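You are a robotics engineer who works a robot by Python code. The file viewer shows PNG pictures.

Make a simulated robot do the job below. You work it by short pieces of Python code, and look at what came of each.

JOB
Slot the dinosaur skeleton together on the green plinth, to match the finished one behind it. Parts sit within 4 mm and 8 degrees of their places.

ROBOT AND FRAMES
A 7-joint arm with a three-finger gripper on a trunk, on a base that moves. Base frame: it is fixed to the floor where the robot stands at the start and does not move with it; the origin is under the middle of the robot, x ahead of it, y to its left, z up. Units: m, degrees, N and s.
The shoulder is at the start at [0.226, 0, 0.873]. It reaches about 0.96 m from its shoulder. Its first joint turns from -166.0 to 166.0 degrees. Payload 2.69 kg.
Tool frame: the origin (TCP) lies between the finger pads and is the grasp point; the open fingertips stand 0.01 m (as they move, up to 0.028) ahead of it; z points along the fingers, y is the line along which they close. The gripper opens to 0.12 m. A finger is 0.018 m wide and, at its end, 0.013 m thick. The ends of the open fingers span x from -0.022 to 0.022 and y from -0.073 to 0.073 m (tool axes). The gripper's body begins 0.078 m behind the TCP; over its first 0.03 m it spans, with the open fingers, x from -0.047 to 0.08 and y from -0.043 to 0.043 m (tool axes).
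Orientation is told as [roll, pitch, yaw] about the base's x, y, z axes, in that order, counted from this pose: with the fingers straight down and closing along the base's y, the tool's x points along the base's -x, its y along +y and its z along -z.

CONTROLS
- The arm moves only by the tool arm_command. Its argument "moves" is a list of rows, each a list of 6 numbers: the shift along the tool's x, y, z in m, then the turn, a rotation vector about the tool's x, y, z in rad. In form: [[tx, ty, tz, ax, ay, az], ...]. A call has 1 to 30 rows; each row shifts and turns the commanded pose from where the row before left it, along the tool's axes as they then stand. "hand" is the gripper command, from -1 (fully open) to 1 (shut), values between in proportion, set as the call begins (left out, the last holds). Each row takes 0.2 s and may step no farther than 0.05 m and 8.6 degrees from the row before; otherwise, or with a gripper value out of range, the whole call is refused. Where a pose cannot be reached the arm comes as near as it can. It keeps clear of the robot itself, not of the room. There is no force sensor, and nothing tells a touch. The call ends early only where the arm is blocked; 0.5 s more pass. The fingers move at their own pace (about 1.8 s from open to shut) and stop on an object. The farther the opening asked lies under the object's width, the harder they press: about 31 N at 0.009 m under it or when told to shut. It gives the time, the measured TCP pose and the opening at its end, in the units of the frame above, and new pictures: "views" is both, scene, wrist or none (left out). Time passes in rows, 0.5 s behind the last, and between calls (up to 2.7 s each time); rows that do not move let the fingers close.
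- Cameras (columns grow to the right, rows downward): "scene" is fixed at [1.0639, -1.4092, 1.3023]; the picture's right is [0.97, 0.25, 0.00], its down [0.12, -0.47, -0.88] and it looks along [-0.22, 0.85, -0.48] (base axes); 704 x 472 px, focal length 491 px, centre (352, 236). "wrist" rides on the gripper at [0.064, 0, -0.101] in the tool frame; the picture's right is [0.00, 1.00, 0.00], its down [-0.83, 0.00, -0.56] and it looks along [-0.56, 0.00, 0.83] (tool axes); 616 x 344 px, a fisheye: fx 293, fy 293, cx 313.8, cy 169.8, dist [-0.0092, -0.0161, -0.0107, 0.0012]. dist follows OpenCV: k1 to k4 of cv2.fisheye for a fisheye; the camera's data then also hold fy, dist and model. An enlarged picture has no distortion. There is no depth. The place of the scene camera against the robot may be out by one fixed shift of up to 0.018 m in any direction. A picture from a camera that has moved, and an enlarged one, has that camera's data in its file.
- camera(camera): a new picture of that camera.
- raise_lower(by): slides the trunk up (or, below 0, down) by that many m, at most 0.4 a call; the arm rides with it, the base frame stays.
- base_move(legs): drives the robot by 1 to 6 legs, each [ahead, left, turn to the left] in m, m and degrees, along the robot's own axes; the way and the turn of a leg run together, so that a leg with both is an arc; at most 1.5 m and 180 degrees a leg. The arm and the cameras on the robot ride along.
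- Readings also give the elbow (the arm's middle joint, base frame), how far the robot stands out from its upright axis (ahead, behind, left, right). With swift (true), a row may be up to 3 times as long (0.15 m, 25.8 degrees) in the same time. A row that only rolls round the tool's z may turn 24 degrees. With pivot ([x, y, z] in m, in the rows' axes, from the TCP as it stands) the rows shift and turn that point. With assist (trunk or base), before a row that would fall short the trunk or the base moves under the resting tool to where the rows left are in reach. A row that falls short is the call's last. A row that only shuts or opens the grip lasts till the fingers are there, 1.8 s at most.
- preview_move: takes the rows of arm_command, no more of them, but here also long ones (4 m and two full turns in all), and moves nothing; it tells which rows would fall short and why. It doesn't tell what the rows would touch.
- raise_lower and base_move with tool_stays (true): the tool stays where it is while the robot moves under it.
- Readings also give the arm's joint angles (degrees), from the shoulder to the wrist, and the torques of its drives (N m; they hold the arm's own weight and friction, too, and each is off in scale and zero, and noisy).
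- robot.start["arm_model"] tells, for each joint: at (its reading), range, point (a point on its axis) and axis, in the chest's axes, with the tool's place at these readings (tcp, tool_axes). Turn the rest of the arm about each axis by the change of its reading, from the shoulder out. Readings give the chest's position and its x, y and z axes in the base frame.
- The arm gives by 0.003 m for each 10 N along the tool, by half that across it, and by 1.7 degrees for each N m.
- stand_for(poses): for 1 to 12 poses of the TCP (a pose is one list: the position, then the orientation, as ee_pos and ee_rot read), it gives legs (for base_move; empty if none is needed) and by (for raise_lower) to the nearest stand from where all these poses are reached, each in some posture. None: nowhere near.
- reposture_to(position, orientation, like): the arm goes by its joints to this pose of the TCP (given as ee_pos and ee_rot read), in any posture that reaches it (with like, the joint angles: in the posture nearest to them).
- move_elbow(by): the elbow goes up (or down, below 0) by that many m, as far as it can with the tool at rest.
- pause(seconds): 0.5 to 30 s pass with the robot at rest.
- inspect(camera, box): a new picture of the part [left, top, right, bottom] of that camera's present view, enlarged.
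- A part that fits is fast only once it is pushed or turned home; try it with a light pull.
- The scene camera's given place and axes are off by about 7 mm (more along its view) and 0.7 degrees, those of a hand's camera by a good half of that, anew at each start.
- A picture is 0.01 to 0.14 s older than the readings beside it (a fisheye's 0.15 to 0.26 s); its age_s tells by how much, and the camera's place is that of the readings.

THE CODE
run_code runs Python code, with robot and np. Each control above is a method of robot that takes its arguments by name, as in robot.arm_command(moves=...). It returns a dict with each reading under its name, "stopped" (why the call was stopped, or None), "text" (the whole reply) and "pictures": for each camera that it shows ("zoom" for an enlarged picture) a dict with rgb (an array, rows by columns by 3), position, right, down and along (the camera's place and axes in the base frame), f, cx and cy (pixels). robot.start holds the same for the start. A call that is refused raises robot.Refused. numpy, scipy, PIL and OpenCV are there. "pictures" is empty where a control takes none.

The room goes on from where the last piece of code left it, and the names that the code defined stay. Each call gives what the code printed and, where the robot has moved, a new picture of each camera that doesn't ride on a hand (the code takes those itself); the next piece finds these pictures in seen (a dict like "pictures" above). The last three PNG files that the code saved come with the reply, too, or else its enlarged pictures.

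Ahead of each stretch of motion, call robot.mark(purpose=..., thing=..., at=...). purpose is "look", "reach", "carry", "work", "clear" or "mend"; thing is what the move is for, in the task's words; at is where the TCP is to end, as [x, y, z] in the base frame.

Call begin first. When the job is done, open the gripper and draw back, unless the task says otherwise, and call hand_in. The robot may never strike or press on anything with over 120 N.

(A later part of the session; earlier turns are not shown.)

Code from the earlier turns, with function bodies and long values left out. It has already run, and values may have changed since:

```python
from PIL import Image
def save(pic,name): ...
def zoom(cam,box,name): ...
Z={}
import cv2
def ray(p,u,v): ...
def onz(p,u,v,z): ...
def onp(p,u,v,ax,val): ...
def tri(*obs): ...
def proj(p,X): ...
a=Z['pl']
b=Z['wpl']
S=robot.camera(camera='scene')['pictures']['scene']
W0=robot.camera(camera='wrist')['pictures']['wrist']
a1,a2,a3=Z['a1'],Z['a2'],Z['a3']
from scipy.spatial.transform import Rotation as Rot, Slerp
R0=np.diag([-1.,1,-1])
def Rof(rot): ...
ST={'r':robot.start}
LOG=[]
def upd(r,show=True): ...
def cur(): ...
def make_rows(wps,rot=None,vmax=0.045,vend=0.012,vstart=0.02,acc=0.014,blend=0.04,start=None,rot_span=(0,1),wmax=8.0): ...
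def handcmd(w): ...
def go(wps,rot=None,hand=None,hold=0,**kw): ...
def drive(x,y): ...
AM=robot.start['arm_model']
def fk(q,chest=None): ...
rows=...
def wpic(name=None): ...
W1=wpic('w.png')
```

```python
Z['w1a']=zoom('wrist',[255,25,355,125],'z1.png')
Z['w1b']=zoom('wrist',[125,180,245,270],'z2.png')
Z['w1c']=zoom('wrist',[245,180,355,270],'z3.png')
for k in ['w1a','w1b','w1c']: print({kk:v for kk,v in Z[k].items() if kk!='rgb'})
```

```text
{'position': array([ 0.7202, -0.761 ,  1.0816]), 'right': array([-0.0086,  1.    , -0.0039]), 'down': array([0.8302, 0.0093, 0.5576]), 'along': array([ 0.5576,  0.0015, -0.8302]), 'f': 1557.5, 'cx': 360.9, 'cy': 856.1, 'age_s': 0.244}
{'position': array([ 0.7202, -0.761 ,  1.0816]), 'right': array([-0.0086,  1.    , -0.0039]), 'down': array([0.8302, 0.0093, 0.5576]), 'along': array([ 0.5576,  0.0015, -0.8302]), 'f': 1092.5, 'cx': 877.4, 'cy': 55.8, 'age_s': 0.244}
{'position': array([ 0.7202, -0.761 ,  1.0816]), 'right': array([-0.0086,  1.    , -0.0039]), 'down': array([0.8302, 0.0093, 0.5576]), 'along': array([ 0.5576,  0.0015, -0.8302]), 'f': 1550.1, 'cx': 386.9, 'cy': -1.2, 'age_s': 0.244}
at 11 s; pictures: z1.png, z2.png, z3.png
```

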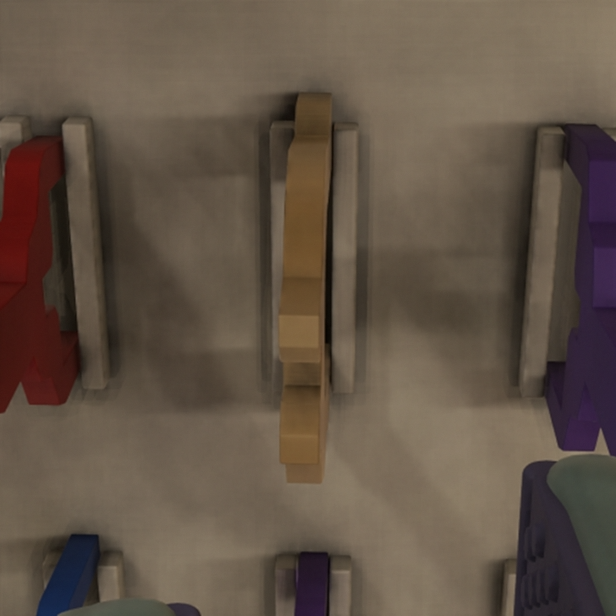

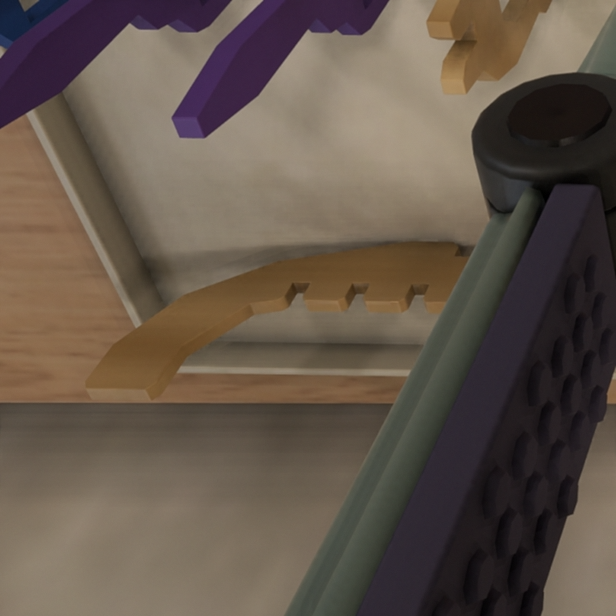

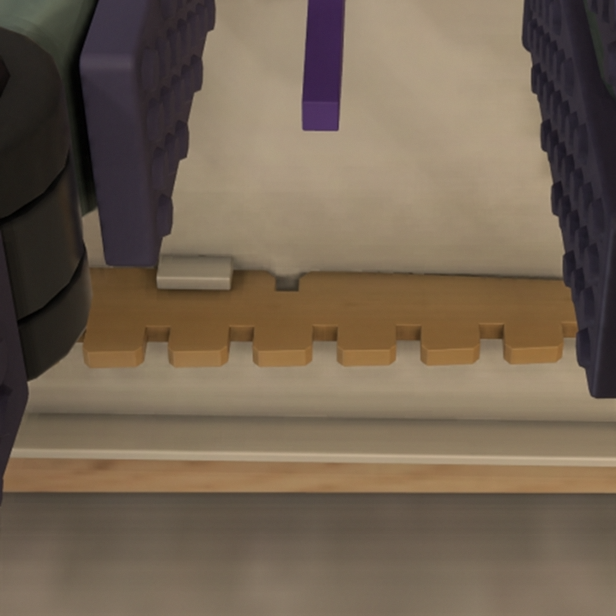

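```python
Z['w1d']=zoom('wrist',[235,85,405,255],'z1.png')
Z['h2']=zoom('scene',[222,142,339,220],'z2.png')
Z['w1e']=zoom('wrist',[380,40,560,230],'z3.png')
```

```text
at 11 s; pictures: z1.png, z2.png, z3.png
```

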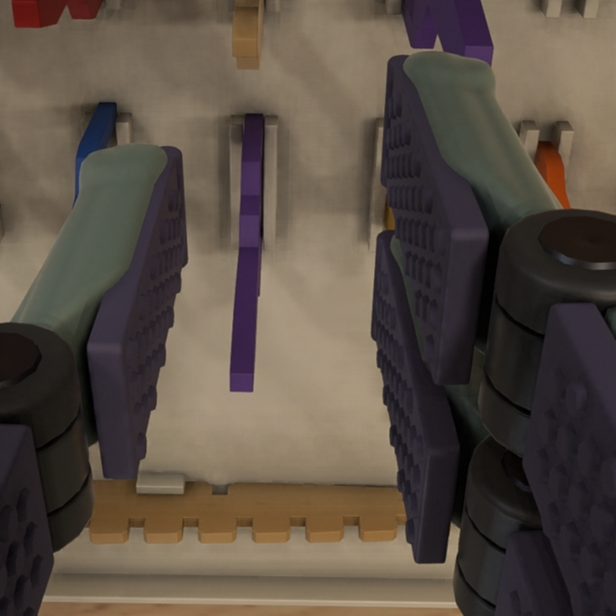

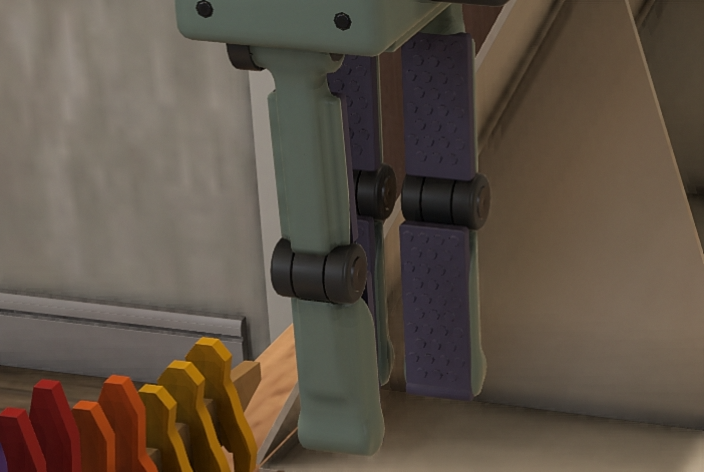

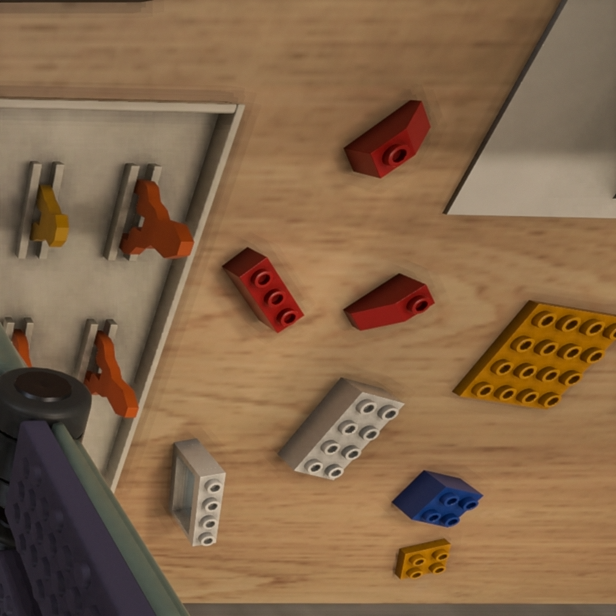

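```python
print(ST['r']['ee_pos'],ST['r']['ee_rot'])
def camtool(p,r):
    Rt=Rof(r['ee_rot']);t=np.array(r['ee_pos'])
    return Rt.T@(p['position']-t),Rt.T@np.array([p['right'],p['down'],p['along']]).T
print(camtool(W0,robot.start)); print(camtool(W1,ST['r']))
rr=robot.camera(camera='wrist');print(rr['text'])
Z['w1f']=zoom('wrist',[225,115,325,225],'z1.png')
Z['w1g']=zoom('wrist',[300,92,400,192],'z2.png')
Z['w1h']=zoom('wrist',[300,150,400,250],'z3.png')
R1=ST['r']
```

```text
[0.7838, -0.7602, 0.9804] [-0.2, -0.1, 0.3]
(array([ 0.0653, -0.0006, -0.1009]), array([[ 0.0041, -0.8318, -0.555 ],
       [ 1.    ,  0.0049,  0.    ],
       [ 0.0026, -0.555 ,  0.8318]]))
(array([ 0.0634, -0.0008, -0.1013]), array([[ 0.0034, -0.8312, -0.5562],
       [ 1.    ,  0.003 ,  0.0015],
       [ 0.0004, -0.5562,  0.8312]]))
taken
at 11 s; pictures: z1.png, z2.png, z3.png
```

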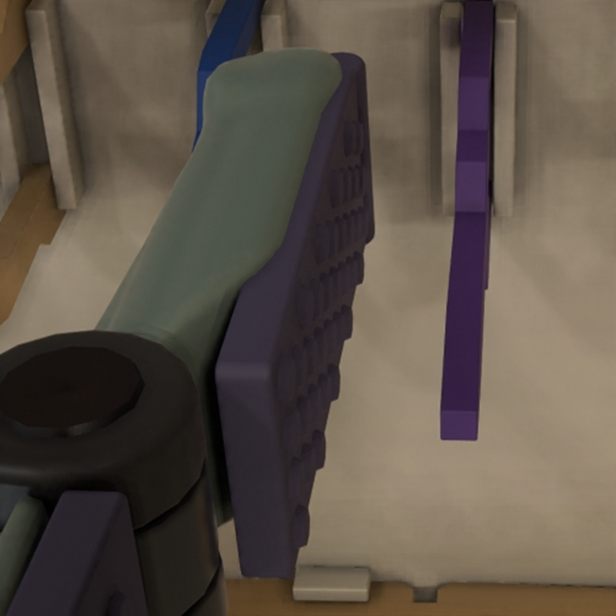

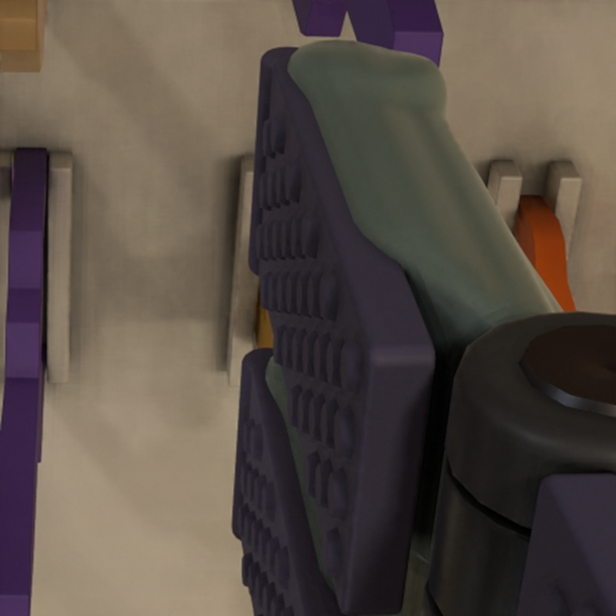

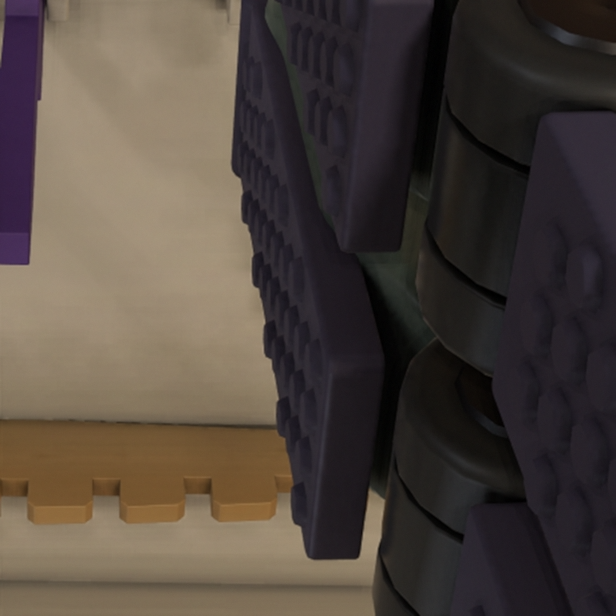

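```python
from scipy.optimize import least_squares
def nrm(p,u,v):
    if p.get('model')=='fisheye':
        K=np.array([[p['f'],0,p['cx']],[0,p['fy'],p['cy']],[0,0,1.]])
        return cv2.fisheye.undistortPoints(np.array([[[u,v]]],float),K,np.array(p['dist'],float))[0,0]
    return np.array([(u-p['cx'])/p['f'],(v-p['cy'])/p['f']])
Cn=np.array([[0,-0.8315,-0.5556],[1,0,0],[0,-0.5556,0.8315]]); Cn=Rot.from_matrix(Cn).as_matrix(); cn=np.array([0.064,0,-0.101])
f_,g_,h_=Z['w1f'],Z['w1g'],Z['w1h']
fo=[(f_,364,55,0,1,0),(f_,374,238,0,-1,0),(f_,272,372,0,1,1),(f_,291,575,0,-1,1),
(g_,262,50,1,1,0),(g_,251,272,1,-1,0),(g_,372,358,1,1,1),(g_,342,614,1,-1,1),
(g_,243,352,-1,1,0),(h_,232,172,-1,-1,0),(h_,330,372,-1,1,1),(h_,307,557,-1,-1,1)]
def fres(x):
    c=cn+x[:3];C=Cn@Rot.from_rotvec(x[3:6]).as_matrix();zt_,zb,hg,hw,tilt,sp=x[6:12]
    out=[]
    for p,u,v,fi,sx,bs in fo:
        X=np.array([fi*sp+sx*hw,(hg+tilt*bs)*(1 if fi else -1),zb if bs else zt_])
        k=C.T@(X-c); out+=list((k[:2]/k[2]-nrm(p,u,v))*p['f']/2.)
    out+=list(x[:3]/0.004)+list(x[3:6]/np.radians(0.4))+[(zt_-0.028)/0.002,(hg-0.0138)/0.0005,(hw-0.0088)/0.0005,tilt/0.0005,(sp-0.013)/0.0005]
    return np.array(out)
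s=least_squares(fres,np.r_[np.zeros(6),0.028,-0.015,0.0138,0.0088,0,0.013],x_scale=0.001)
print(s.x[:3],np.degrees(s.x[3:6]),s.x[6:]);print(s.fun*2)
print(np.sqrt(np.diag(np.linalg.inv(s.jac.T@s.jac))))
```

```text
[0.0033 0.0002 0.0043] [-0.4689  0.0944 -0.3533] [ 0.0269 -0.0181  0.0137  0.0089  0.0019  0.0131]
[-0.2327  4.5052 -0.2302 -3.0599 -1.317  -0.6736  1.7466  3.5631  2.4842  2.6422 -0.992  -6.1617  0.5689 -2.3199  0.0052  3.8599  0.7457  6.0653 -0.3731
 -3.5201 -1.2066 -7.7934 -1.0818  3.433   1.6494  0.0805  2.1422 -2.3445  0.472  -1.7667 -1.0711 -0.2718  0.2378  7.4172  0.5408]
[0.0014 0.0003 0.0026 0.0047 0.0022 0.0019 0.0019 0.0018 0.0003 0.0002 0.0001 0.0003]
at 11 s; pictures: none, as the robot has not moved
```

```python
def pose_of(r): return np.array(r['ee_pos'],float),Rof(r['ee_rot'])
wa,wb,wc,wd,we,h2=Z['w1a'],Z['w1b'],Z['w1c'],Z['w1d'],Z['w1e'],Z['h2']
mid=Z['mid'];t1=Z['t1']
POSES={0:(np.array([0.4611,0.2961,0.9988]),Rof([0.03,0,0])),1:pose_of(R1)}
# each point: list of (view, picture, u, v); view 's' is the scene camera
PTS=[
[('s',a,271,115),(0,b,478,309)],[('s',a,489,133),(0,b,496,381)],[('s',a,183,145),(0,b,454,260)],
[('s',a,304,167),(0,b,390,329)],[('s',a,425,177),(0,b,405,366)],
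[('s',a3,422,174),(1,wc,321,116)],[('s',a2,348,208),(1,wb,188,127)],
[('s',a3,455,73),(1,we,263,278)],[('s',a3,493,63),(1,we,276,298)],[('s',a3,531,52),(1,we,289,317)],
[('s',a3,103,217),(1,wa,299,331)],[('s',a3,158,226),(1,wa,298,447)],
[('s',a3,307,41),(1,we,185,243)],[('s',a3,557,77),(1,we,130,406)],
[('s',a2,204,38),(1,Z['w1d'],40,14)],[('s',a3,191,48),(1,Z['w1d'],479,54)],
[('s',Z['s3'],297,222),(1,wb,152,394)],[('s',Z['s3'],281,305),(1,wb,88,392)],
]
S0=(np.array(S['position']),Rot.from_matrix(np.array([S['right'],S['down'],S['along']]).T).as_matrix())
SF=[(h2,401,224,-1,1,1),(h2,468,229,-1,-1,1),(h2,406,397,-1,1,0),(h2,472,399,-1,-1,0)]
def unpack(x):
    c=cn+x[:3];C=Cn@Rot.from_rotvec(x[3:6]).as_matrix()
    cams={'s':(S0[0]+x[12:15],S0[1]@Rot.from_rotvec(x[15:18]).as_matrix())};tools={}
    for i,(k,(t,Rt)) in enumerate(POSES.items()):
        d=x[18+6*i:24+6*i];t=t+d[:3];Rt=Rt@Rot.from_rotvec(d[3:]).as_matrix()
        cams[k]=(t+Rt@c,Rt@C);tools[k]=(t,Rt)
    return cams,tools
def tri2(obs,cams):
    A=np.zeros((3,3));b_=np.zeros(3)
    for k,p,u,v in obs:
        o,Rc=cams[k];d=Rc@np.r_[nrm(p,u,v),1];d/=np.linalg.norm(d);M=np.eye(3)-np.outer(d,d);A+=M;b_+=M@o
    return np.linalg.solve(A,b_)
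def bres(x):
    cams,tools=unpack(x);fr=fres(x[:12]);fr[:24]*=0.4;fr[-2]*=0.2;out=list(fr)
    for obs in PTS:
        X=tri2(obs,cams)
        for k,p,u,v in obs:
            o,Rc=cams[k];q=Rc.T@(X-o);out+=list((q[:2]/q[2]-nrm(p,u,v))*p['f']/2.)
    zt_,zb,hg,hw,tilt,sp=x[6:12]
    for p,u,v,fi,sx,bs in SF:
        X=tools[1][0]+tools[1][1]@np.array([fi*sp+sx*hw,hg+tilt*bs,zb if bs else zt_])
        o,Rc=cams['s'];q=Rc.T@(X-o);out+=list((q[:2]/q[2]-nrm(p,u,v))*p['f']/2.)
    out+=list(x[12:15]/0.012)+list(x[15:18]/np.radians(0.7))
    for i in range(len(POSES)): out+=list(x[18+6*i:21+6*i]/0.0006)+list(x[21+6*i:24+6*i]/np.radians(0.12))
    return np.array(out)
x0=np.r_[s.x,np.zeros(6+6*len(POSES))]
sb=least_squares(bres,x0,x_scale=0.001,loss='soft_l1')
x=sb.x;print(x[:3],np.degrees(x[3:6]),x[6:12],x[12:15],np.degrees(x[15:18]),x[18:]);print(np.round(sb.fun,1))
print(np.sqrt(np.diag(np.linalg.inv(sb.jac.T@sb.jac)))[:18])
cams,tools=unpack(x)
for obs in PTS: print(tri2(obs,cams))
```

```text
[0.0038 0.0003 0.0001] [ 0.2504  0.0268 -0.0056] [ 0.0277 -0.0196  0.0141  0.009   0.0018  0.0133] [-0.0025 -0.003  -0.0132] [ 0.2248  0.119  -0.6064] [-0.     -0.     -0.0001 -0.0001  0.0005  0.0003  0.      0.      0.0001 -0.0003 -0.0001  0.0004]
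[-0.1  1.   0.1 -0.7 -0.2 -0.1  0.6  1.1 -0.3  0.8 -0.6 -1.3 -0.3 -0.8  0.1  0.7 -0.   0.4  0.  -1.5  0.1 -2.2  0.5  0.6  0.9  0.1  0.   0.6  0.1 -0.  -0.1
  0.6  0.5  0.7  0.5  0.1 -0.2 -0.  -0.1  0.1 -0.1 -0.  -0.1 -0.2  0.2  0.   0.2  0.3 -0.3 -0.  -0.3 -0.1  0.1  0.   0.1  0.1 -0.1 -0.1 -0.2 -0.5  0.2  0.4
  0.5  0.  -0.  -0.  -0.   0.3 -0.3 -0.2 -0.2  0.4 -0.4 -0.3 -0.3 -0.2  0.1  0.2  0.3  0.2 -0.1 -0.2 -0.4 -1.1  0.8  0.5  0.9 -1.2  1.2  0.6  0.9  0.8 -0.2
 -0.7 -1.  -0.6  0.3  0.4  0.8  1.1 -0.7 -0.4 -0.6 -0.7  0.4  0.3  0.4  0.  -0.3 -0.4  0.7  0.9 -2.5  0.1  0.4 -0.2 -0.3 -1.1  0.3  0.2 -0.9 -0.1 -0.  -0.1
 -0.   0.2  0.1  0.1  0.1  0.1 -0.2 -0.   0.2]
[0.0012 0.0005 0.0023 0.006  0.0041 0.003  0.0019 0.0019 0.0003 0.0002 0.0003 0.0003 0.0058 0.0079 0.0078 0.0069 0.0057 0.0057]
[0.8986 0.1392 0.7784]
[1.0083 0.1384 0.7795]
[0.8565 0.1232 0.7633]
[0.925  0.0616 0.7795]
[0.983  0.0616 0.7798]
[ 0.8735 -0.7705  0.879 ]
[ 0.8707 -0.9192  0.8801]
[ 0.8197 -0.5444  0.779 ]
[ 0.831  -0.5328  0.7787]
[ 0.8422 -0.5209  0.7787]
[ 0.7784 -0.7692  0.8481]
[ 0.7955 -0.7698  0.8484]
[ 0.7885 -0.6183  0.8261]
[ 0.8745 -0.6206  0.8264]
[ 0.7863 -0.8167  0.8529]
[ 0.7874 -0.7188  0.8773]
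[ 1.0174 -1.0053  0.8366]
[ 1.0173 -1.0264  0.8368]
at 11 s; pictures: none, as the robot has not moved
```

```python
CAL={'c':cn+x[:3],'C':Cn@Rot.from_rotvec(x[3:6]).as_matrix(),'S':cams['s']}
def fix(p,r=None,pose=None):
    "picture with calibrated camera data"
    q=dict(p)
    if np.linalg.norm(np.array(p['position'])-S0[0])<1e-3: o,Rc=CAL['S']
    else:
        t,Rt=pose if pose is not None else pose_of(r or ST['r']); o=t+Rt@CAL['c'];Rc=Rt@CAL['C']
    q['position']=o;q['right'],q['down'],q['along']=Rc.T
    return q
def toolcam(p):
    q=dict(p);q['position']=CAL['c'];q['right'],q['down'],q['along']=CAL['C'].T;return q
go([[0.787,-0.7695,0.93],[0.787,-0.7695,0.89]],rot=[0,0,-0.5],hand=0.62,vmax=0.03)
R2=ST['r'];W2=wpic('w.png');print(camtool(W2,R2))
Z['w2a']=zoom('wrist',[255,60,375,180],'z1.png')
Z['h3']=zoom('scene',[235,225,352,303],'z2.png')
```

```text
t 12.3 pos [0.7882, -0.7694, 0.8898] rot [-0.2, 0.0, -0.6] w 0.0222 elbow [0.4542, -0.8996, 1.0797] base [0.1871, -0.5486, 0.1] chest z 1.0216 
  q [88.8, 98.1, -79.3, 114.5, -78.2, 96.4, -152.0] tau [0.96, 16.13, 9.73, -2.32, -0.1, 0.05, -0.14] stopped None
(array([ 0.0652,  0.0008, -0.1018]), array([[ 0.0007, -0.8327, -0.5536],
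       [ 1.    , -0.0006,  0.0022],
       [-0.0021, -0.5536,  0.8328]]))
at 12 s; pictures: scene, w.png, z1.png, z2.png
```

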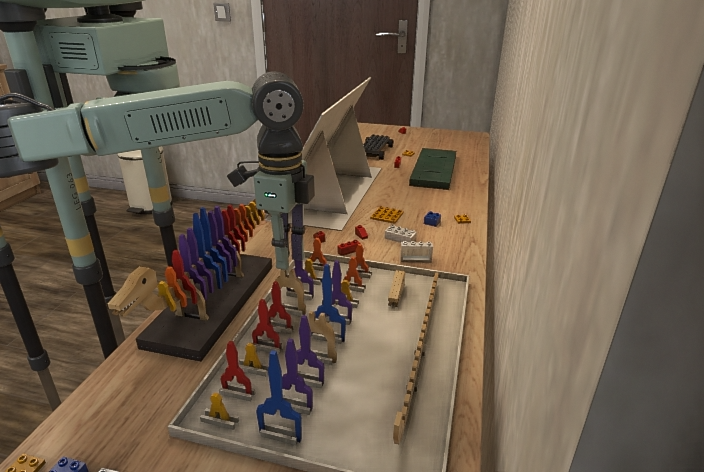

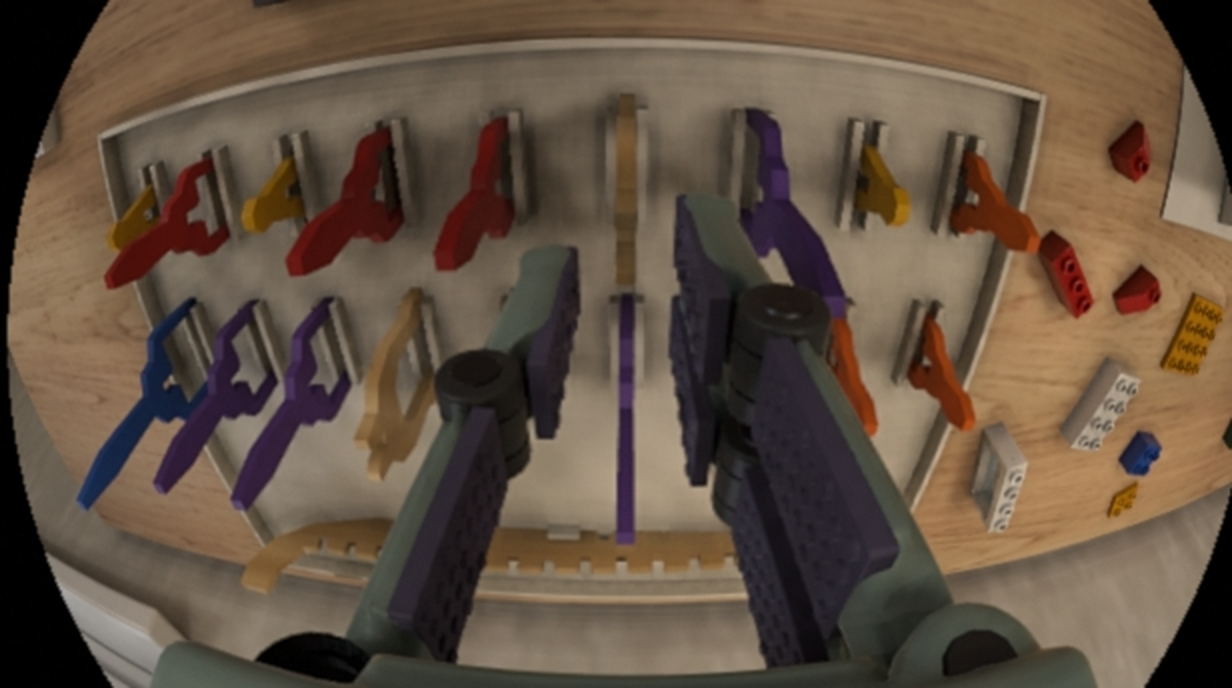

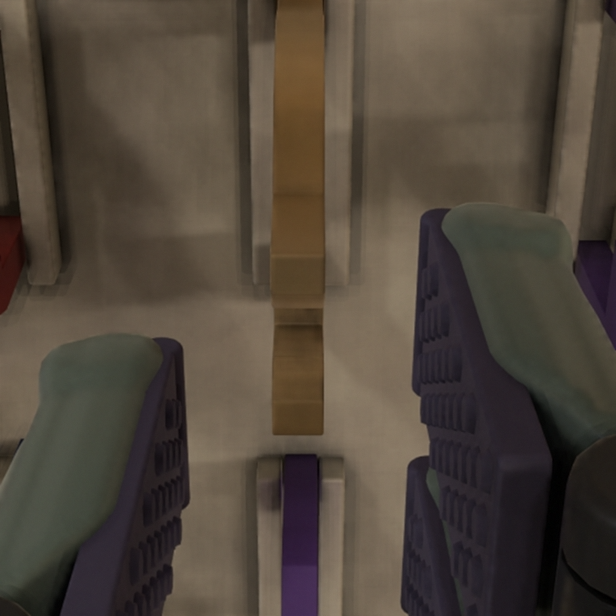

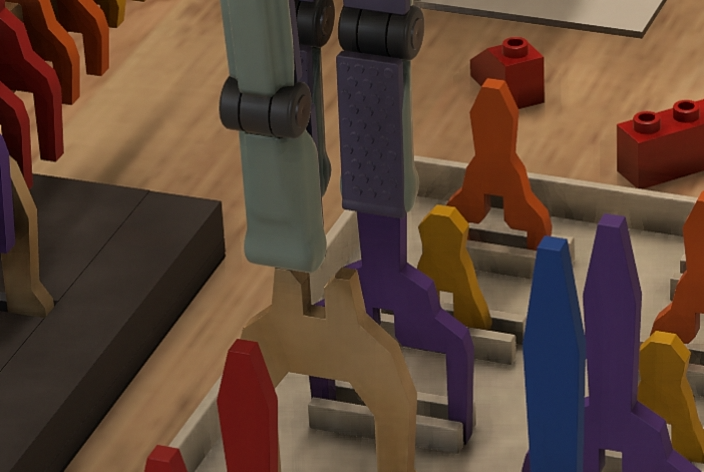

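```python
w2=fix(Z['w2a']);s3=fix(Z['h3'])
print(tri((w2,298,417),(s3,346,270)))
print([onz(w2,*uv,0.848) for uv in [(272,254),(324,254),(272,300),(324,300),(272,401),(323,401),(272,434),(323,434)]])
print('pad in scene',proj(s3,[pose_of(R2)[0]+pose_of(R2)[1]@np.array(v) for v in [(-0.0043,0.0116,0.0278),(-0.0223,0.0116,0.0278),(-0.0043,0.0134,-0.0195),(-0.0223,0.0134,-0.0195)]]))
print('P_d top',tri((fix(Z['w1c'],R1),321,116),(fix(W2,R2),312.7,267.7),(fix(a3),422,174)))
```

```text
(array([ 0.7952, -0.7691,  0.8486]), [0.0009, 0.0009])
[array([ 0.7753, -0.7722,  0.848 ]), array([ 0.7753, -0.7667,  0.848 ]), array([ 0.7805, -0.7723,  0.848 ]), array([ 0.7805, -0.7667,  0.848 ]), array([ 0.7926, -0.7726,  0.848 ]), array([ 0.7927, -0.7668,  0.848 ]), array([ 0.7968, -0.7726,  0.848 ]), array([ 0.7969, -0.7668,  0.848 ])]
pad in scene [[346.3075 208.8112]
 [407.4759 218.279 ]
 [340.6359  55.4353]
 [403.3878  64.3673]]
P_d top (array([ 0.8728, -0.7702,  0.8773]), [0.0015, 0.0024, 0.0012])
at 12 s; pictures: none, as the robot has not moved
```

```python
def rel(d,rotv=(0,0,0),hand=None,step=0.015,hold=0,show=True):
    "straight move by d (base axes) from the commanded pose"
    _,Rt=cur();d=np.array(d,float);n=max(1,int(np.ceil(np.linalg.norm(d)/step)))
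    rows=[[float(v) for v in np.r_[Rt.T@d/n,Rt.T@np.radians(rotv)/n]]]*n+[[0]*6]*hold
    a_=dict(moves=rows)
    if hand is not None:a_['hand']=hand
    return upd(robot.arm_command(**a_),show)
def grip(h): return upd(robot.arm_command(moves=[[0]*6],hand=h))
rel([-0.0015,0,-0.036])
grip(1)
R3=ST['r'];W3=wpic('w.png')
Z['w3a']=zoom('wrist',[255,40,375,200],'z1.png')
Z['h4']=zoom('scene',[235,245,352,323],'z2.png')
```

```text
t 13.2 pos [0.7863, -0.7681, 0.8539] rot [-0.1, 0.0, -0.8] w 0.0222 elbow [0.4538, -0.9061, 1.0607] base [0.1871, -0.5486, 0.1] chest z 1.0216 
  q [89.2, 95.7, -83.0, 116.2, -81.9, 93.8, -151.5] tau [0.25, 16.01, 9.91, -2.12, -0.15, 0.09, -0.13] stopped None
t 14.2 pos [0.7863, -0.7681, 0.8539] rot [-0.1, 0.0, -0.8] w 0.0059 elbow [0.4538, -0.9061, 1.0607] base [0.1871, -0.5486, 0.1] chest z 1.0216 
  q [89.2, 95.7, -83.0, 116.2, -81.9, 93.8, -151.5] tau [0.39, 16.1, 10.19, -1.95, -0.04, 0.12, -0.14] stopped None
at 14 s; pictures: scene, w.png, z1.png, z2.png
```

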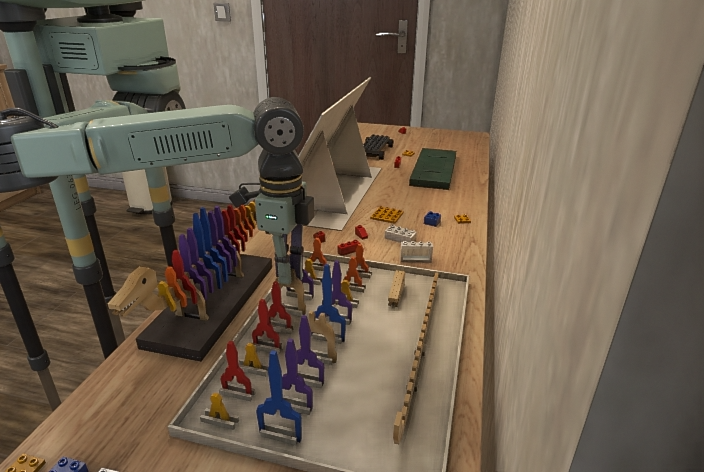

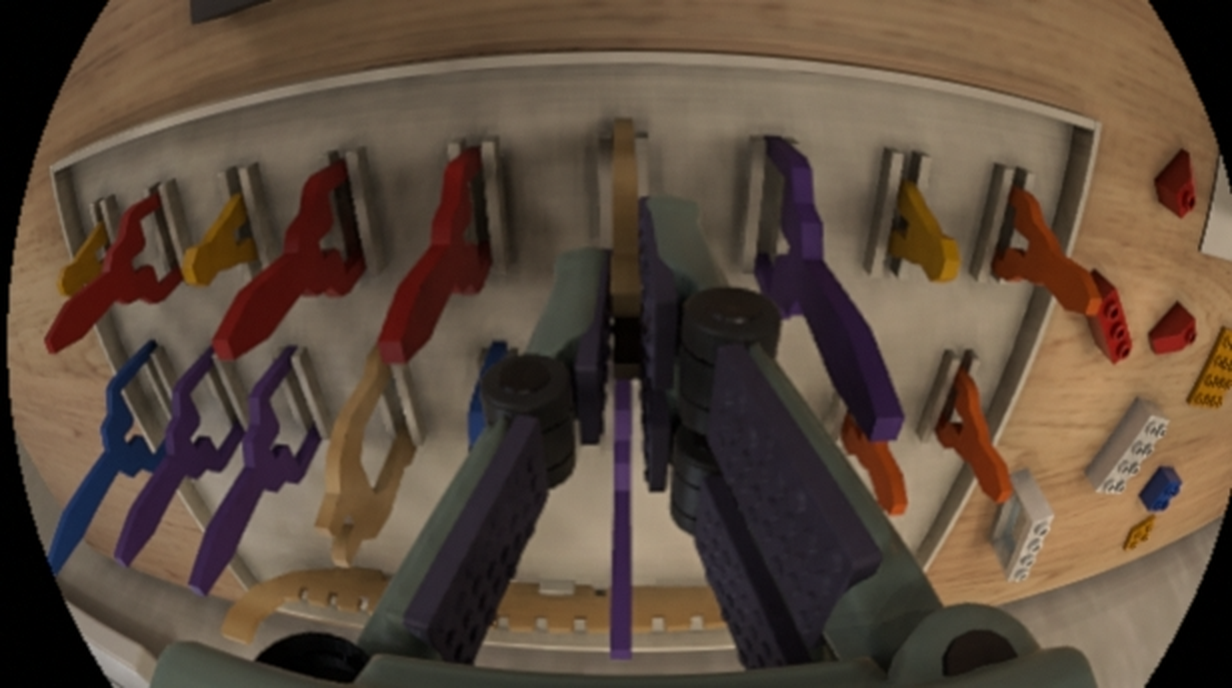

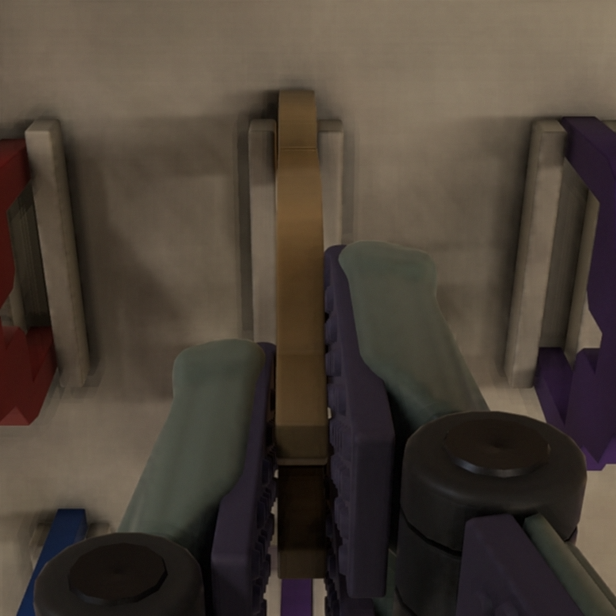

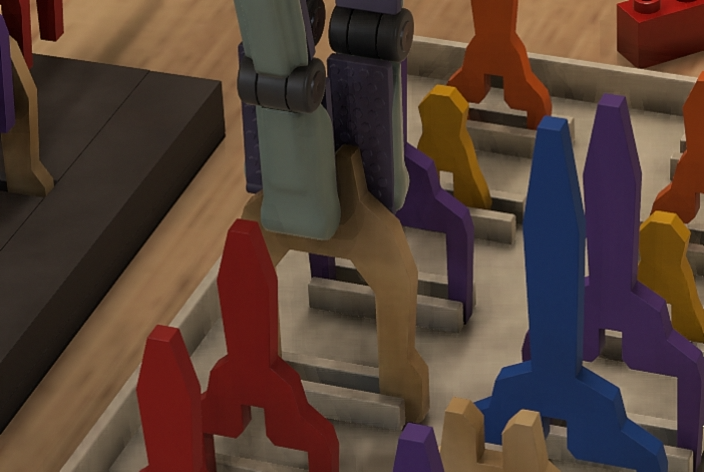

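```python
robot.mark(purpose='carry',thing='first leg piece',at=[0.954,-0.072,0.86])
wps=[[0.787,-0.769,1.03],[0.954,-0.62,1.04],[0.954,-0.33,1.0]]
rows=make_rows(wps,rot=[0,0,0],blend=[0.04,0.1]);print(len(rows),robot.preview_move(moves=rows)['text'])
go(wps,rot=[0,0,0],blend=[0.04,0.1])
R4=ST['r'];W4=wpic('w.png');print(camtool(W4,R4))
Z['w4a']=zoom('wrist',[255,40,375,200],'z1.png')
```

```text
17 every row is in reach
t 18.0 pos [0.9542, -0.3319, 1.0015] rot [0.0, -0.2, -0.3] w 0.0059 elbow [0.7345, -0.614, 1.1618] base [0.1871, -0.5486, 0.1] chest z 1.0227 
  q [17.7, 113.2, -87.0, 72.7, -68.5, 99.3, -122.0] tau [1.01, 20.63, 9.47, -3.47, -0.07, 0.07, -0.14] stopped None
(array([ 0.065 ,  0.0004, -0.1012]), array([[ 0.0035, -0.8322, -0.5545],
       [ 1.    ,  0.0023,  0.0029],
       [-0.0011, -0.5545,  0.8322]]))
at 18 s; pictures: scene, w.png, z1.png
```

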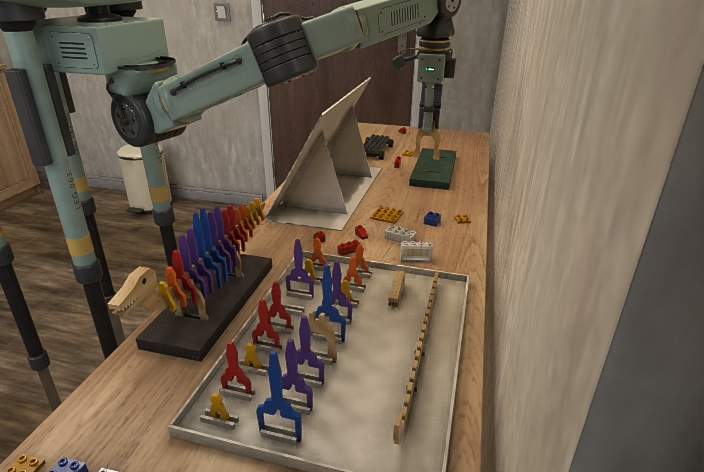

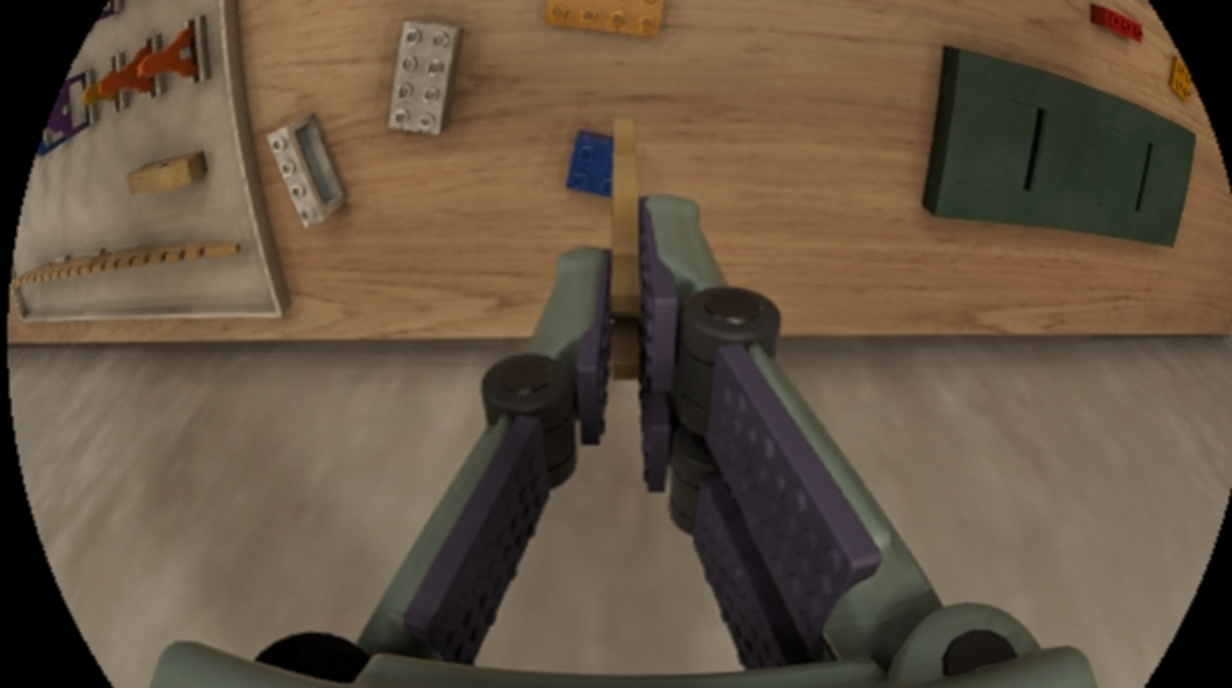

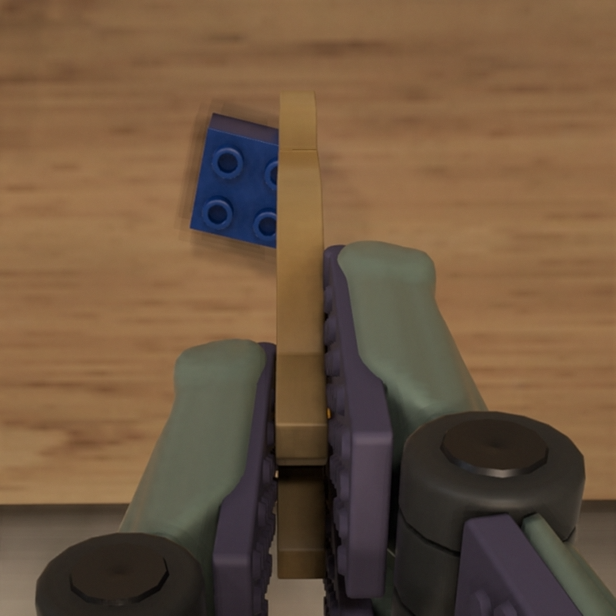

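```python
def jac(q):
    p0,Rt=fk(q);J=np.zeros((6,7))
    for i in range(7):
        q2=np.array(q,float);q2[i]+=0.01;p1,R1_=fk(q2)
        J[:3,i]=(p1[-1]-p0[-1])/np.radians(0.01);J[3:,i]=Rot.from_matrix(R1_@Rt.T).as_rotvec()/np.radians(0.01)
    return J,p0,Rt
def sim(q,path,Rg=None):
    q=np.array(q,float);out=[]
    p0,Rs=fk(q);Rg=Rs if Rg is None else Rg;prev=p0[-1]
    for w in path:
        for t in np.linspace(0,1,15)[1:]:
            g=prev+(np.array(w)-prev)*t
            for it in range(2):
                J,p,Rt=jac(q);e=np.r_[g-p[-1],Rot.from_matrix(Rg@Rt.T).as_rotvec()]
                q+=np.degrees(np.linalg.pinv(J)@e)
        prev=np.array(w);out.append(q.copy())
    return out
ch=np.array(R3['chest position'])
qs=sim(R3['joint angles'],[np.array(w)-ch for w in wps]);print(qs[-1],fk(qs[-1],ch)[0][3])
qs=sim(LOG[1]['joint angles'],[np.array(w)-ch for w in [[0.82,-0.5,1.14],[0.784,-0.759,0.98],[0.787,-0.769,0.854]]]);print(qs[1],qs[2])
def swivel(q,z):
    q=np.array(q,float)
    for it in range(400):
        J,p,Rt=jac(q);n=np.linalg.svd(J)[2][-1]
        dz=fk(q+np.degrees(n*0.005))[0][3][2]-p[3][2]
        if abs(z-p[3][2])<0.001 or abs(dz)<1e-5:break
        q=q+np.degrees(n*0.005)*np.sign(dz*(z-p[3][2]))
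    return q
def cardclear(q,chest):
    p=fk(q,chest)[0];best=9
    for a_,b_ in((p[1],p[3]),(p[3],p[5])):
        for t in np.linspace(0,1,40):
            X=a_+(b_-a_)*t
            for s_ in np.linspace(0,1,15):
                c=np.array([0.6+0.168*s_,np.clip(X[1],-0.45,-0.01),0.76+0.272*s_]);best=min(best,np.linalg.norm(X-c))
    return best
ch=np.array(R4['chest position'])
for ez in (1.162,1.19,1.22):
    q=swivel(R4['joint angles'],ez-ch[2]);q2=sim(q,[np.array([0.954,-0.33,0.85])-ch])[0]
    print(ez,q,q2,fk(q2,ch)[0][3],cardclear(q2,ch+[0,0.26,0]))
```

```text
[  17.278   113.4835  -87.5405   72.8316  -68.1265   99.0577 -121.3193] [ 0.7379 -0.6112  1.1664]
[  68.5233   74.2802  -44.0525  110.2557  -91.1901  137.9622 -145.4679] [  76.4425   61.033   -56.493   116.162  -106.8476  130.3128 -155.3722]
1.162 [  17.6525  112.4663  -86.0195   72.7001  -69.4541   99.9857 -121.7314] [  19.7503  101.8311  -94.1422   82.9011  -77.7559   87.3452 -116.9529] [ 0.7566 -0.6335  1.094 ] 0.06142975102385369
1.19 [  17.6876  117.9337  -93.4462   72.6996  -62.3082   94.9926 -123.9806] [  18.8929  107.9461 -101.3623   82.9054  -70.5922   81.4022 -118.6323] [ 0.7499 -0.6262  1.127 ] 0.08943477390160857
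1.22 [  16.6285  124.3551 -102.8262   72.6996  -53.6143   89.4888 -127.416 ] [  16.7679  114.9347 -110.3825   82.9165  -61.7344   74.7446 -121.6112] [ 0.7397 -0.6114  1.1633] 0.11369662650356908
at 18 s; pictures: none, as the robot has not moved
```

```python
upd(robot.move_elbow(by=0.055))
drive(0.187,-0.29)
R5=ST['r'];W5=wpic('w.png');print(camtool(W5,R5))
Z['w5a']=zoom('wrist',[270,20,370,120],'z1.png')
print(cardclear(R5['joint angles'],R5['chest position']))
```

```text
t 19.0 pos [0.9542, -0.3322, 1.0014] rot [0.1, -0.2, -0.3] w 0.0059 elbow [0.7167, -0.6022, 1.2083] base [0.1871, -0.5486, 0.1] chest z 1.0221 
  q [17.3, 121.7, -98.9, 73.0, -57.2, 91.5, -125.9] tau [0.76, 20.45, 8.77, -5.15, -0.13, 0.21, -0.15] stopped None
t 21.7 pos [0.9538, -0.0737, 1.0018] rot [0.1, -0.2, -0.3] w 0.0059 elbow [0.7175, -0.3454, 1.2089] base [0.1852, -0.291, 0.3] chest z 1.0236 
  q [17.3, 121.7, -98.9, 73.0, -57.3, 91.5, -125.9] tau [0.59, 20.29, 8.99, -5.09, 0.0, 0.0, -0.11] stopped None
(array([ 0.0643, -0.0001, -0.1013]), array([[ 0.0051, -0.8326, -0.5539],
       [ 1.    ,  0.005 ,  0.0017],
       [ 0.0013, -0.5539,  0.8326]]))
0.17724130470330066
at 22 s; pictures: scene, w.png, z1.png
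```

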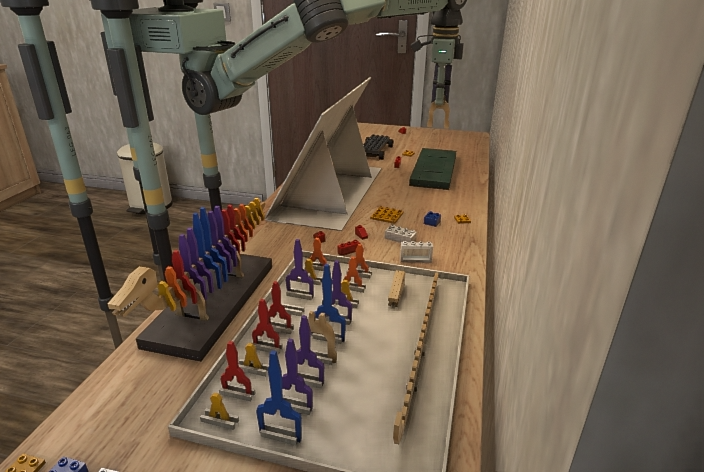

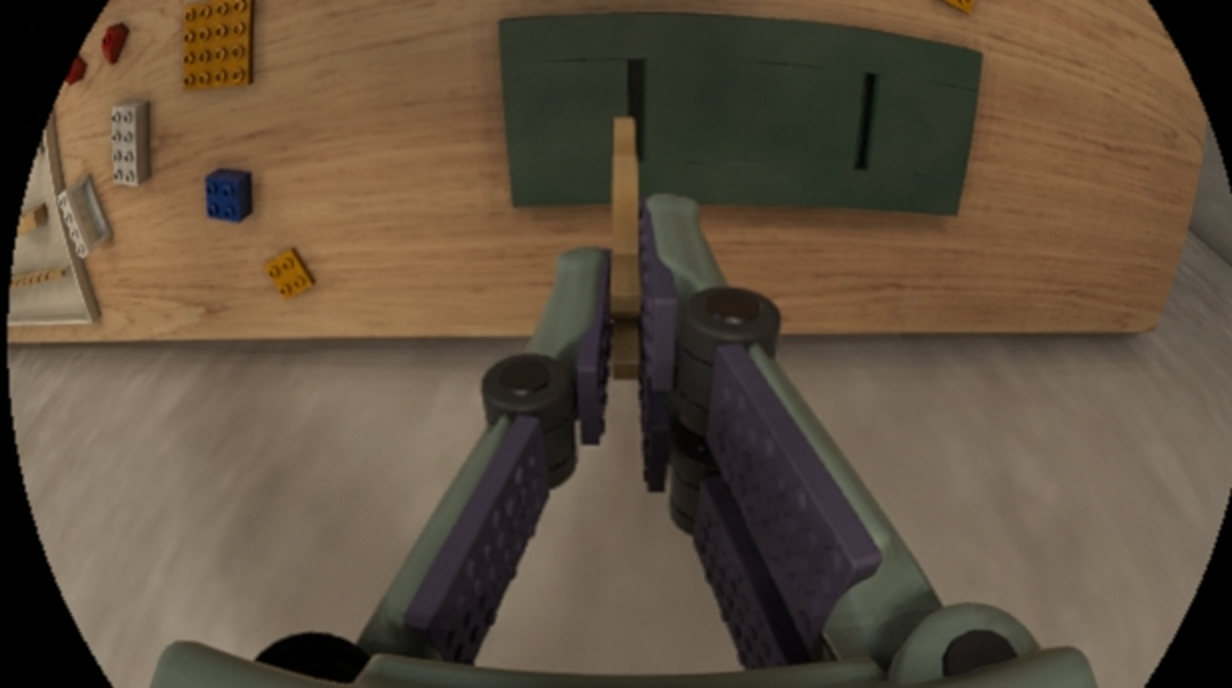

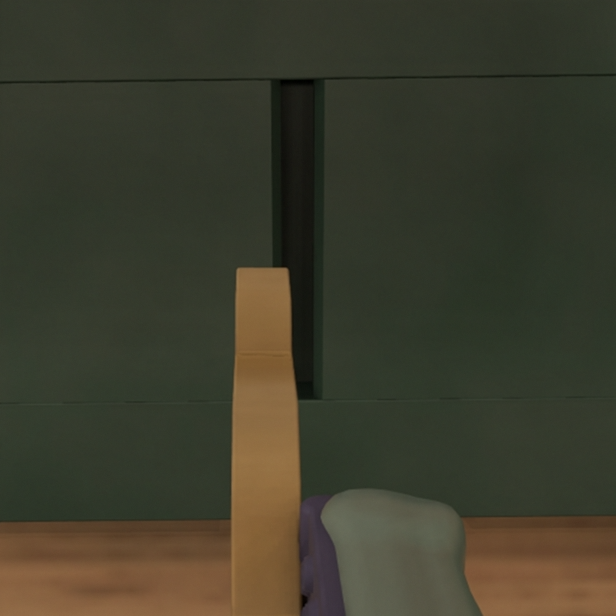

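```python
Z['w5b']=zoom('wrist',[395,10,505,120],'z1.png')
Z['h5']=zoom('scene',[382,68,499,146],'z2.png')
Z['w5c']=zoom('wrist',[235,0,345,110],'z3.png')
w5=fix(Z['w5a'],R5)
for z in (0.779,0.782): print([onz(w5,*uv,z) for uv in [(271,80),(325,79),(323,400),(280,80),(314,79),(313,398),(300,520)]])
```

```text
[array([ 0.921 , -0.0727,  0.779 ]), array([ 0.9209, -0.0626,  0.779 ]), array([ 0.9808, -0.0621,  0.779 ]), array([ 0.921, -0.071,  0.779]), array([ 0.9209, -0.0646,  0.779 ]), array([ 0.9803, -0.0642,  0.779 ]), array([ 1.0068, -0.0668,  0.779 ])]
[array([ 0.9207, -0.0727,  0.782 ]), array([ 0.9206, -0.0627,  0.782 ]), array([ 0.9799, -0.0622,  0.782 ]), array([ 0.9207, -0.071 ,  0.782 ]), array([ 0.9205, -0.0647,  0.782 ]), array([ 0.9795, -0.0643,  0.782 ]), array([ 1.0057, -0.0668,  0.782 ])]
at 22 s; pictures: z1.png, z2.png, z3.png
```

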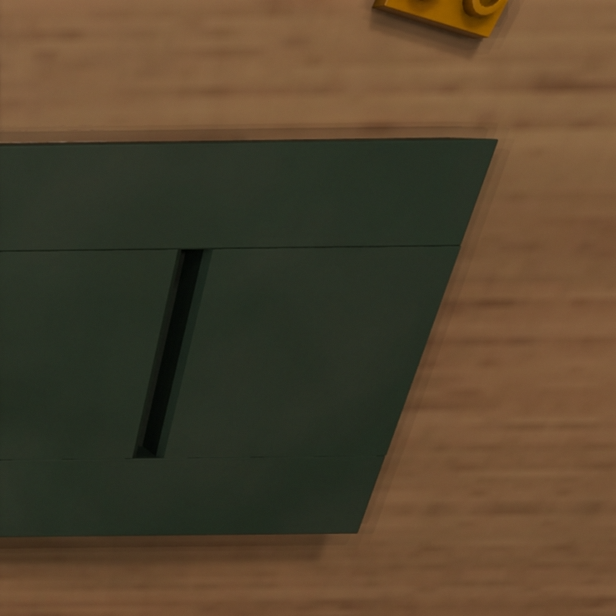

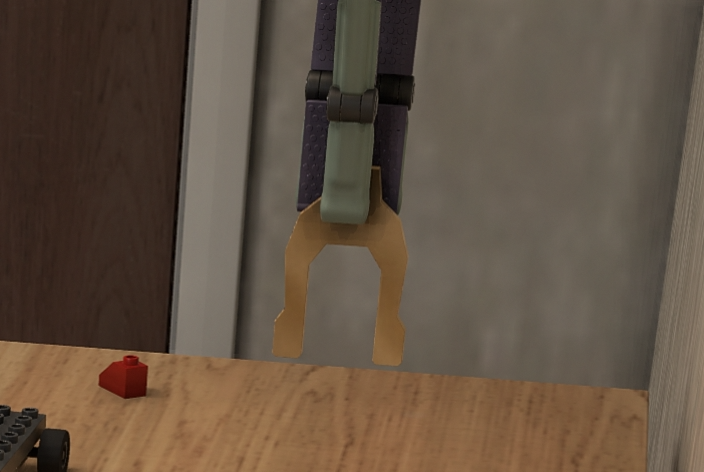

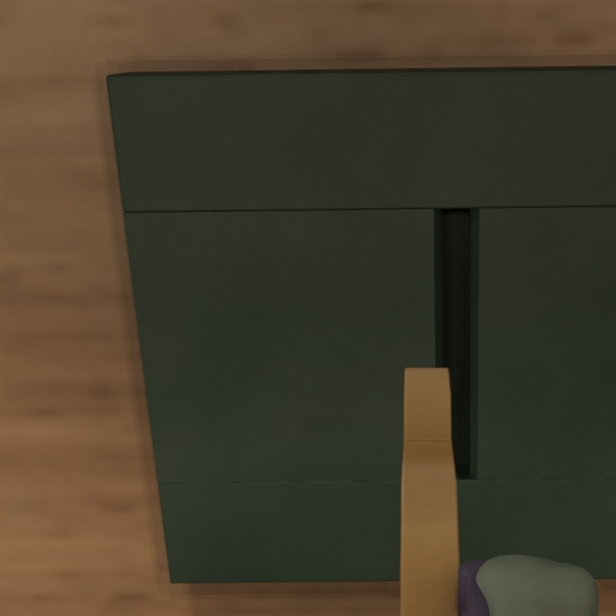

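```python
def best_pose(r,p):
    "mean of the TCP reading and the pose implied by the wrist camera's data"
    t,Rt=pose_of(r)
    Rc=Rot.from_matrix(np.array([p['right'],p['down'],p['along']]).T).as_matrix()
    R2_=Rc@CG['C'].T;t2=np.array(p['position'])-R2_@CG['c']
    return (t+t2)/2,Rot.from_matrix([Rt,R2_]).mean().as_matrix()
L_=[camtool(*z) for z in[(W0,robot.start),(W1,R1),(W2,R2),(W3,R3),(W4,R4),(W5,R5)]]
print(np.array([l[0] for l in L_]))
CG={'c':np.mean([l[0] for l in L_],0),'C':Rot.from_matrix([l[1] for l in L_]).mean().as_matrix()}
print([np.degrees(Rot.from_matrix(Cn.T@l[1]).as_rotvec()) for l in L_])
P5=best_pose(R5,W5);print(P5[0],Rot.from_matrix(P5[1]@R0).as_euler('xyz',degrees=True))
h5=fix(Z['h5'])
yy=P5[0][1]-0.003
print('leg from scene (rel TCP)',[onp(h5,*uv,1,yy)-P5[0] for uv in [(273,353),(277,358),(298,358),(373,361),(399,365),(402,360),(274,320),(405,328),(381,168),(325,244),(368,246)]])
tc=toolcam(Z['w5a'])
print('near foot in tool',[onp(tc,*uv,0,0.0295) for uv in [(237,268),(289,268),(236,354),(291,354)]])
wb5=fix(Z['w5b'],pose=P5);wc5=fix(Z['w5c'],pose=P5)
for z in (0.780,):
    print([onz(wb5,*uv,z) for uv in [(179,250),(212,249),(132,458),(163,458),(497,140),(357,532)]])
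    print([onz(wc5,*uv,z) for uv in [(434,209),(479,208),(477,479),(107,76),(171,582)]])
print(tri((wb5,497,140),(fix(a),271,115),(fix(b,pose=POSES[0]),478,309)),tri((wb5,357,532),(fix(a),489,133),(fix(b,pose=POSES[0]),496,381)))
print(tri((wc5,107,76),(fix(a),189,311)),tri((wc5,171,582),(fix(a),446,337)))
```

```text
[[ 0.0653 -0.0006 -0.1009]
 [ 0.0634 -0.0008 -0.1013]
 [ 0.0652  0.0008 -0.1018]
 [ 0.0639 -0.0006 -0.1016]
 [ 0.065   0.0004 -0.1012]
 [ 0.0643 -0.0001 -0.1013]]
[array([ 0.0383,  0.0036, -0.2792]), array([-0.0364,  0.0865, -0.173 ]), array([0.1346, 0.1237, 0.0348]), array([-0.041 ,  0.1398, -0.2726]), array([ 0.0762,  0.1663, -0.1337]), array([ 0.1177,  0.0977, -0.2871])]
[ 0.9538 -0.0737  1.0017] [ 0.0693 -0.1654 -0.259 ]
leg from scene (rel TCP) [array([-0.0237, -0.003 , -0.0902]), array([-0.0217, -0.003 , -0.0924]), array([-0.0122, -0.003 , -0.0916]), array([ 0.0215, -0.003 , -0.0902]), array([ 0.0332, -0.003 , -0.091 ]), array([ 0.0343, -0.003 , -0.0887]), array([-0.0245, -0.003 , -0.0751]), array([ 0.0341, -0.003 , -0.0741]), array([ 0.0165, -0.003 , -0.0045]), array([-0.0048, -0.003 , -0.0393]), array([ 0.0142, -0.003 , -0.0388])]
near foot in tool [array([ 0.0295, -0.0034,  0.0822]), array([0.0295, 0.0024, 0.0822]), array([ 0.0295, -0.0029,  0.0458]), array([0.0295, 0.0022, 0.0458])]
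[array([0.9201, 0.0615, 0.78  ]), array([0.9199, 0.0709, 0.78  ]), array([0.9796, 0.0616, 0.78  ]), array([0.9796, 0.0715, 0.78  ]), array([0.8937, 0.1417, 0.78  ]), array([1.0046, 0.1426, 0.78  ])]
[array([ 0.9208, -0.0728,  0.78  ]), array([ 0.9206, -0.0629,  0.78  ]), array([ 0.9802, -0.0625,  0.78  ]), array([ 0.8955, -0.1415,  0.78  ]), array([ 1.0062, -0.1409,  0.78  ])]
(array([0.8962, 0.1408, 0.7794]), [0.0028, 0.0027, 0.0013]) (array([1.0063, 0.1405, 0.7802]), [0.0027, 0.0023, 0.0016])
(array([ 0.8975, -0.1413,  0.7795]), [0.002, 0.002]) (array([ 1.0082, -0.1409,  0.7793]), [0.0017, 0.0017])
at 22 s; pictures: none, as the robot has not moved
```

```python
go([[0.9495,-0.0672,0.92],[0.9495,-0.0672,0.882]],rot=[0,0,0.2],vmax=0.035,start=P5)
R6=ST['r'];W6=wpic('w.png');P6=best_pose(R6,W6);print(P6[0],cardclear(R6['joint angles'],R6['chest position']))
Z['w6a']=zoom('wrist',[280,30,350,100],'z1.png')
Z['h6']=zoom('scene',[375,115,492,193],'z2.png')
```

```text
t 23.1 pos [0.9494, -0.0676, 0.8826] rot [0.0, -0.1, 0.1] w 0.0059 elbow [0.7501, -0.3701, 1.1253] base [0.1852, -0.2906, 0.3] chest z 1.0239 
  q [19.3, 106.5, -95.0, 82.1, -73.0, 87.5, -118.3] tau [0.91, 21.36, 9.88, -2.93, -0.13, 0.06, -0.12] stopped None
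[ 0.9493 -0.0677  0.8817] 0.09064054697374622
at 23 s; pictures: scene, w.png, z1.png, z2.png
```

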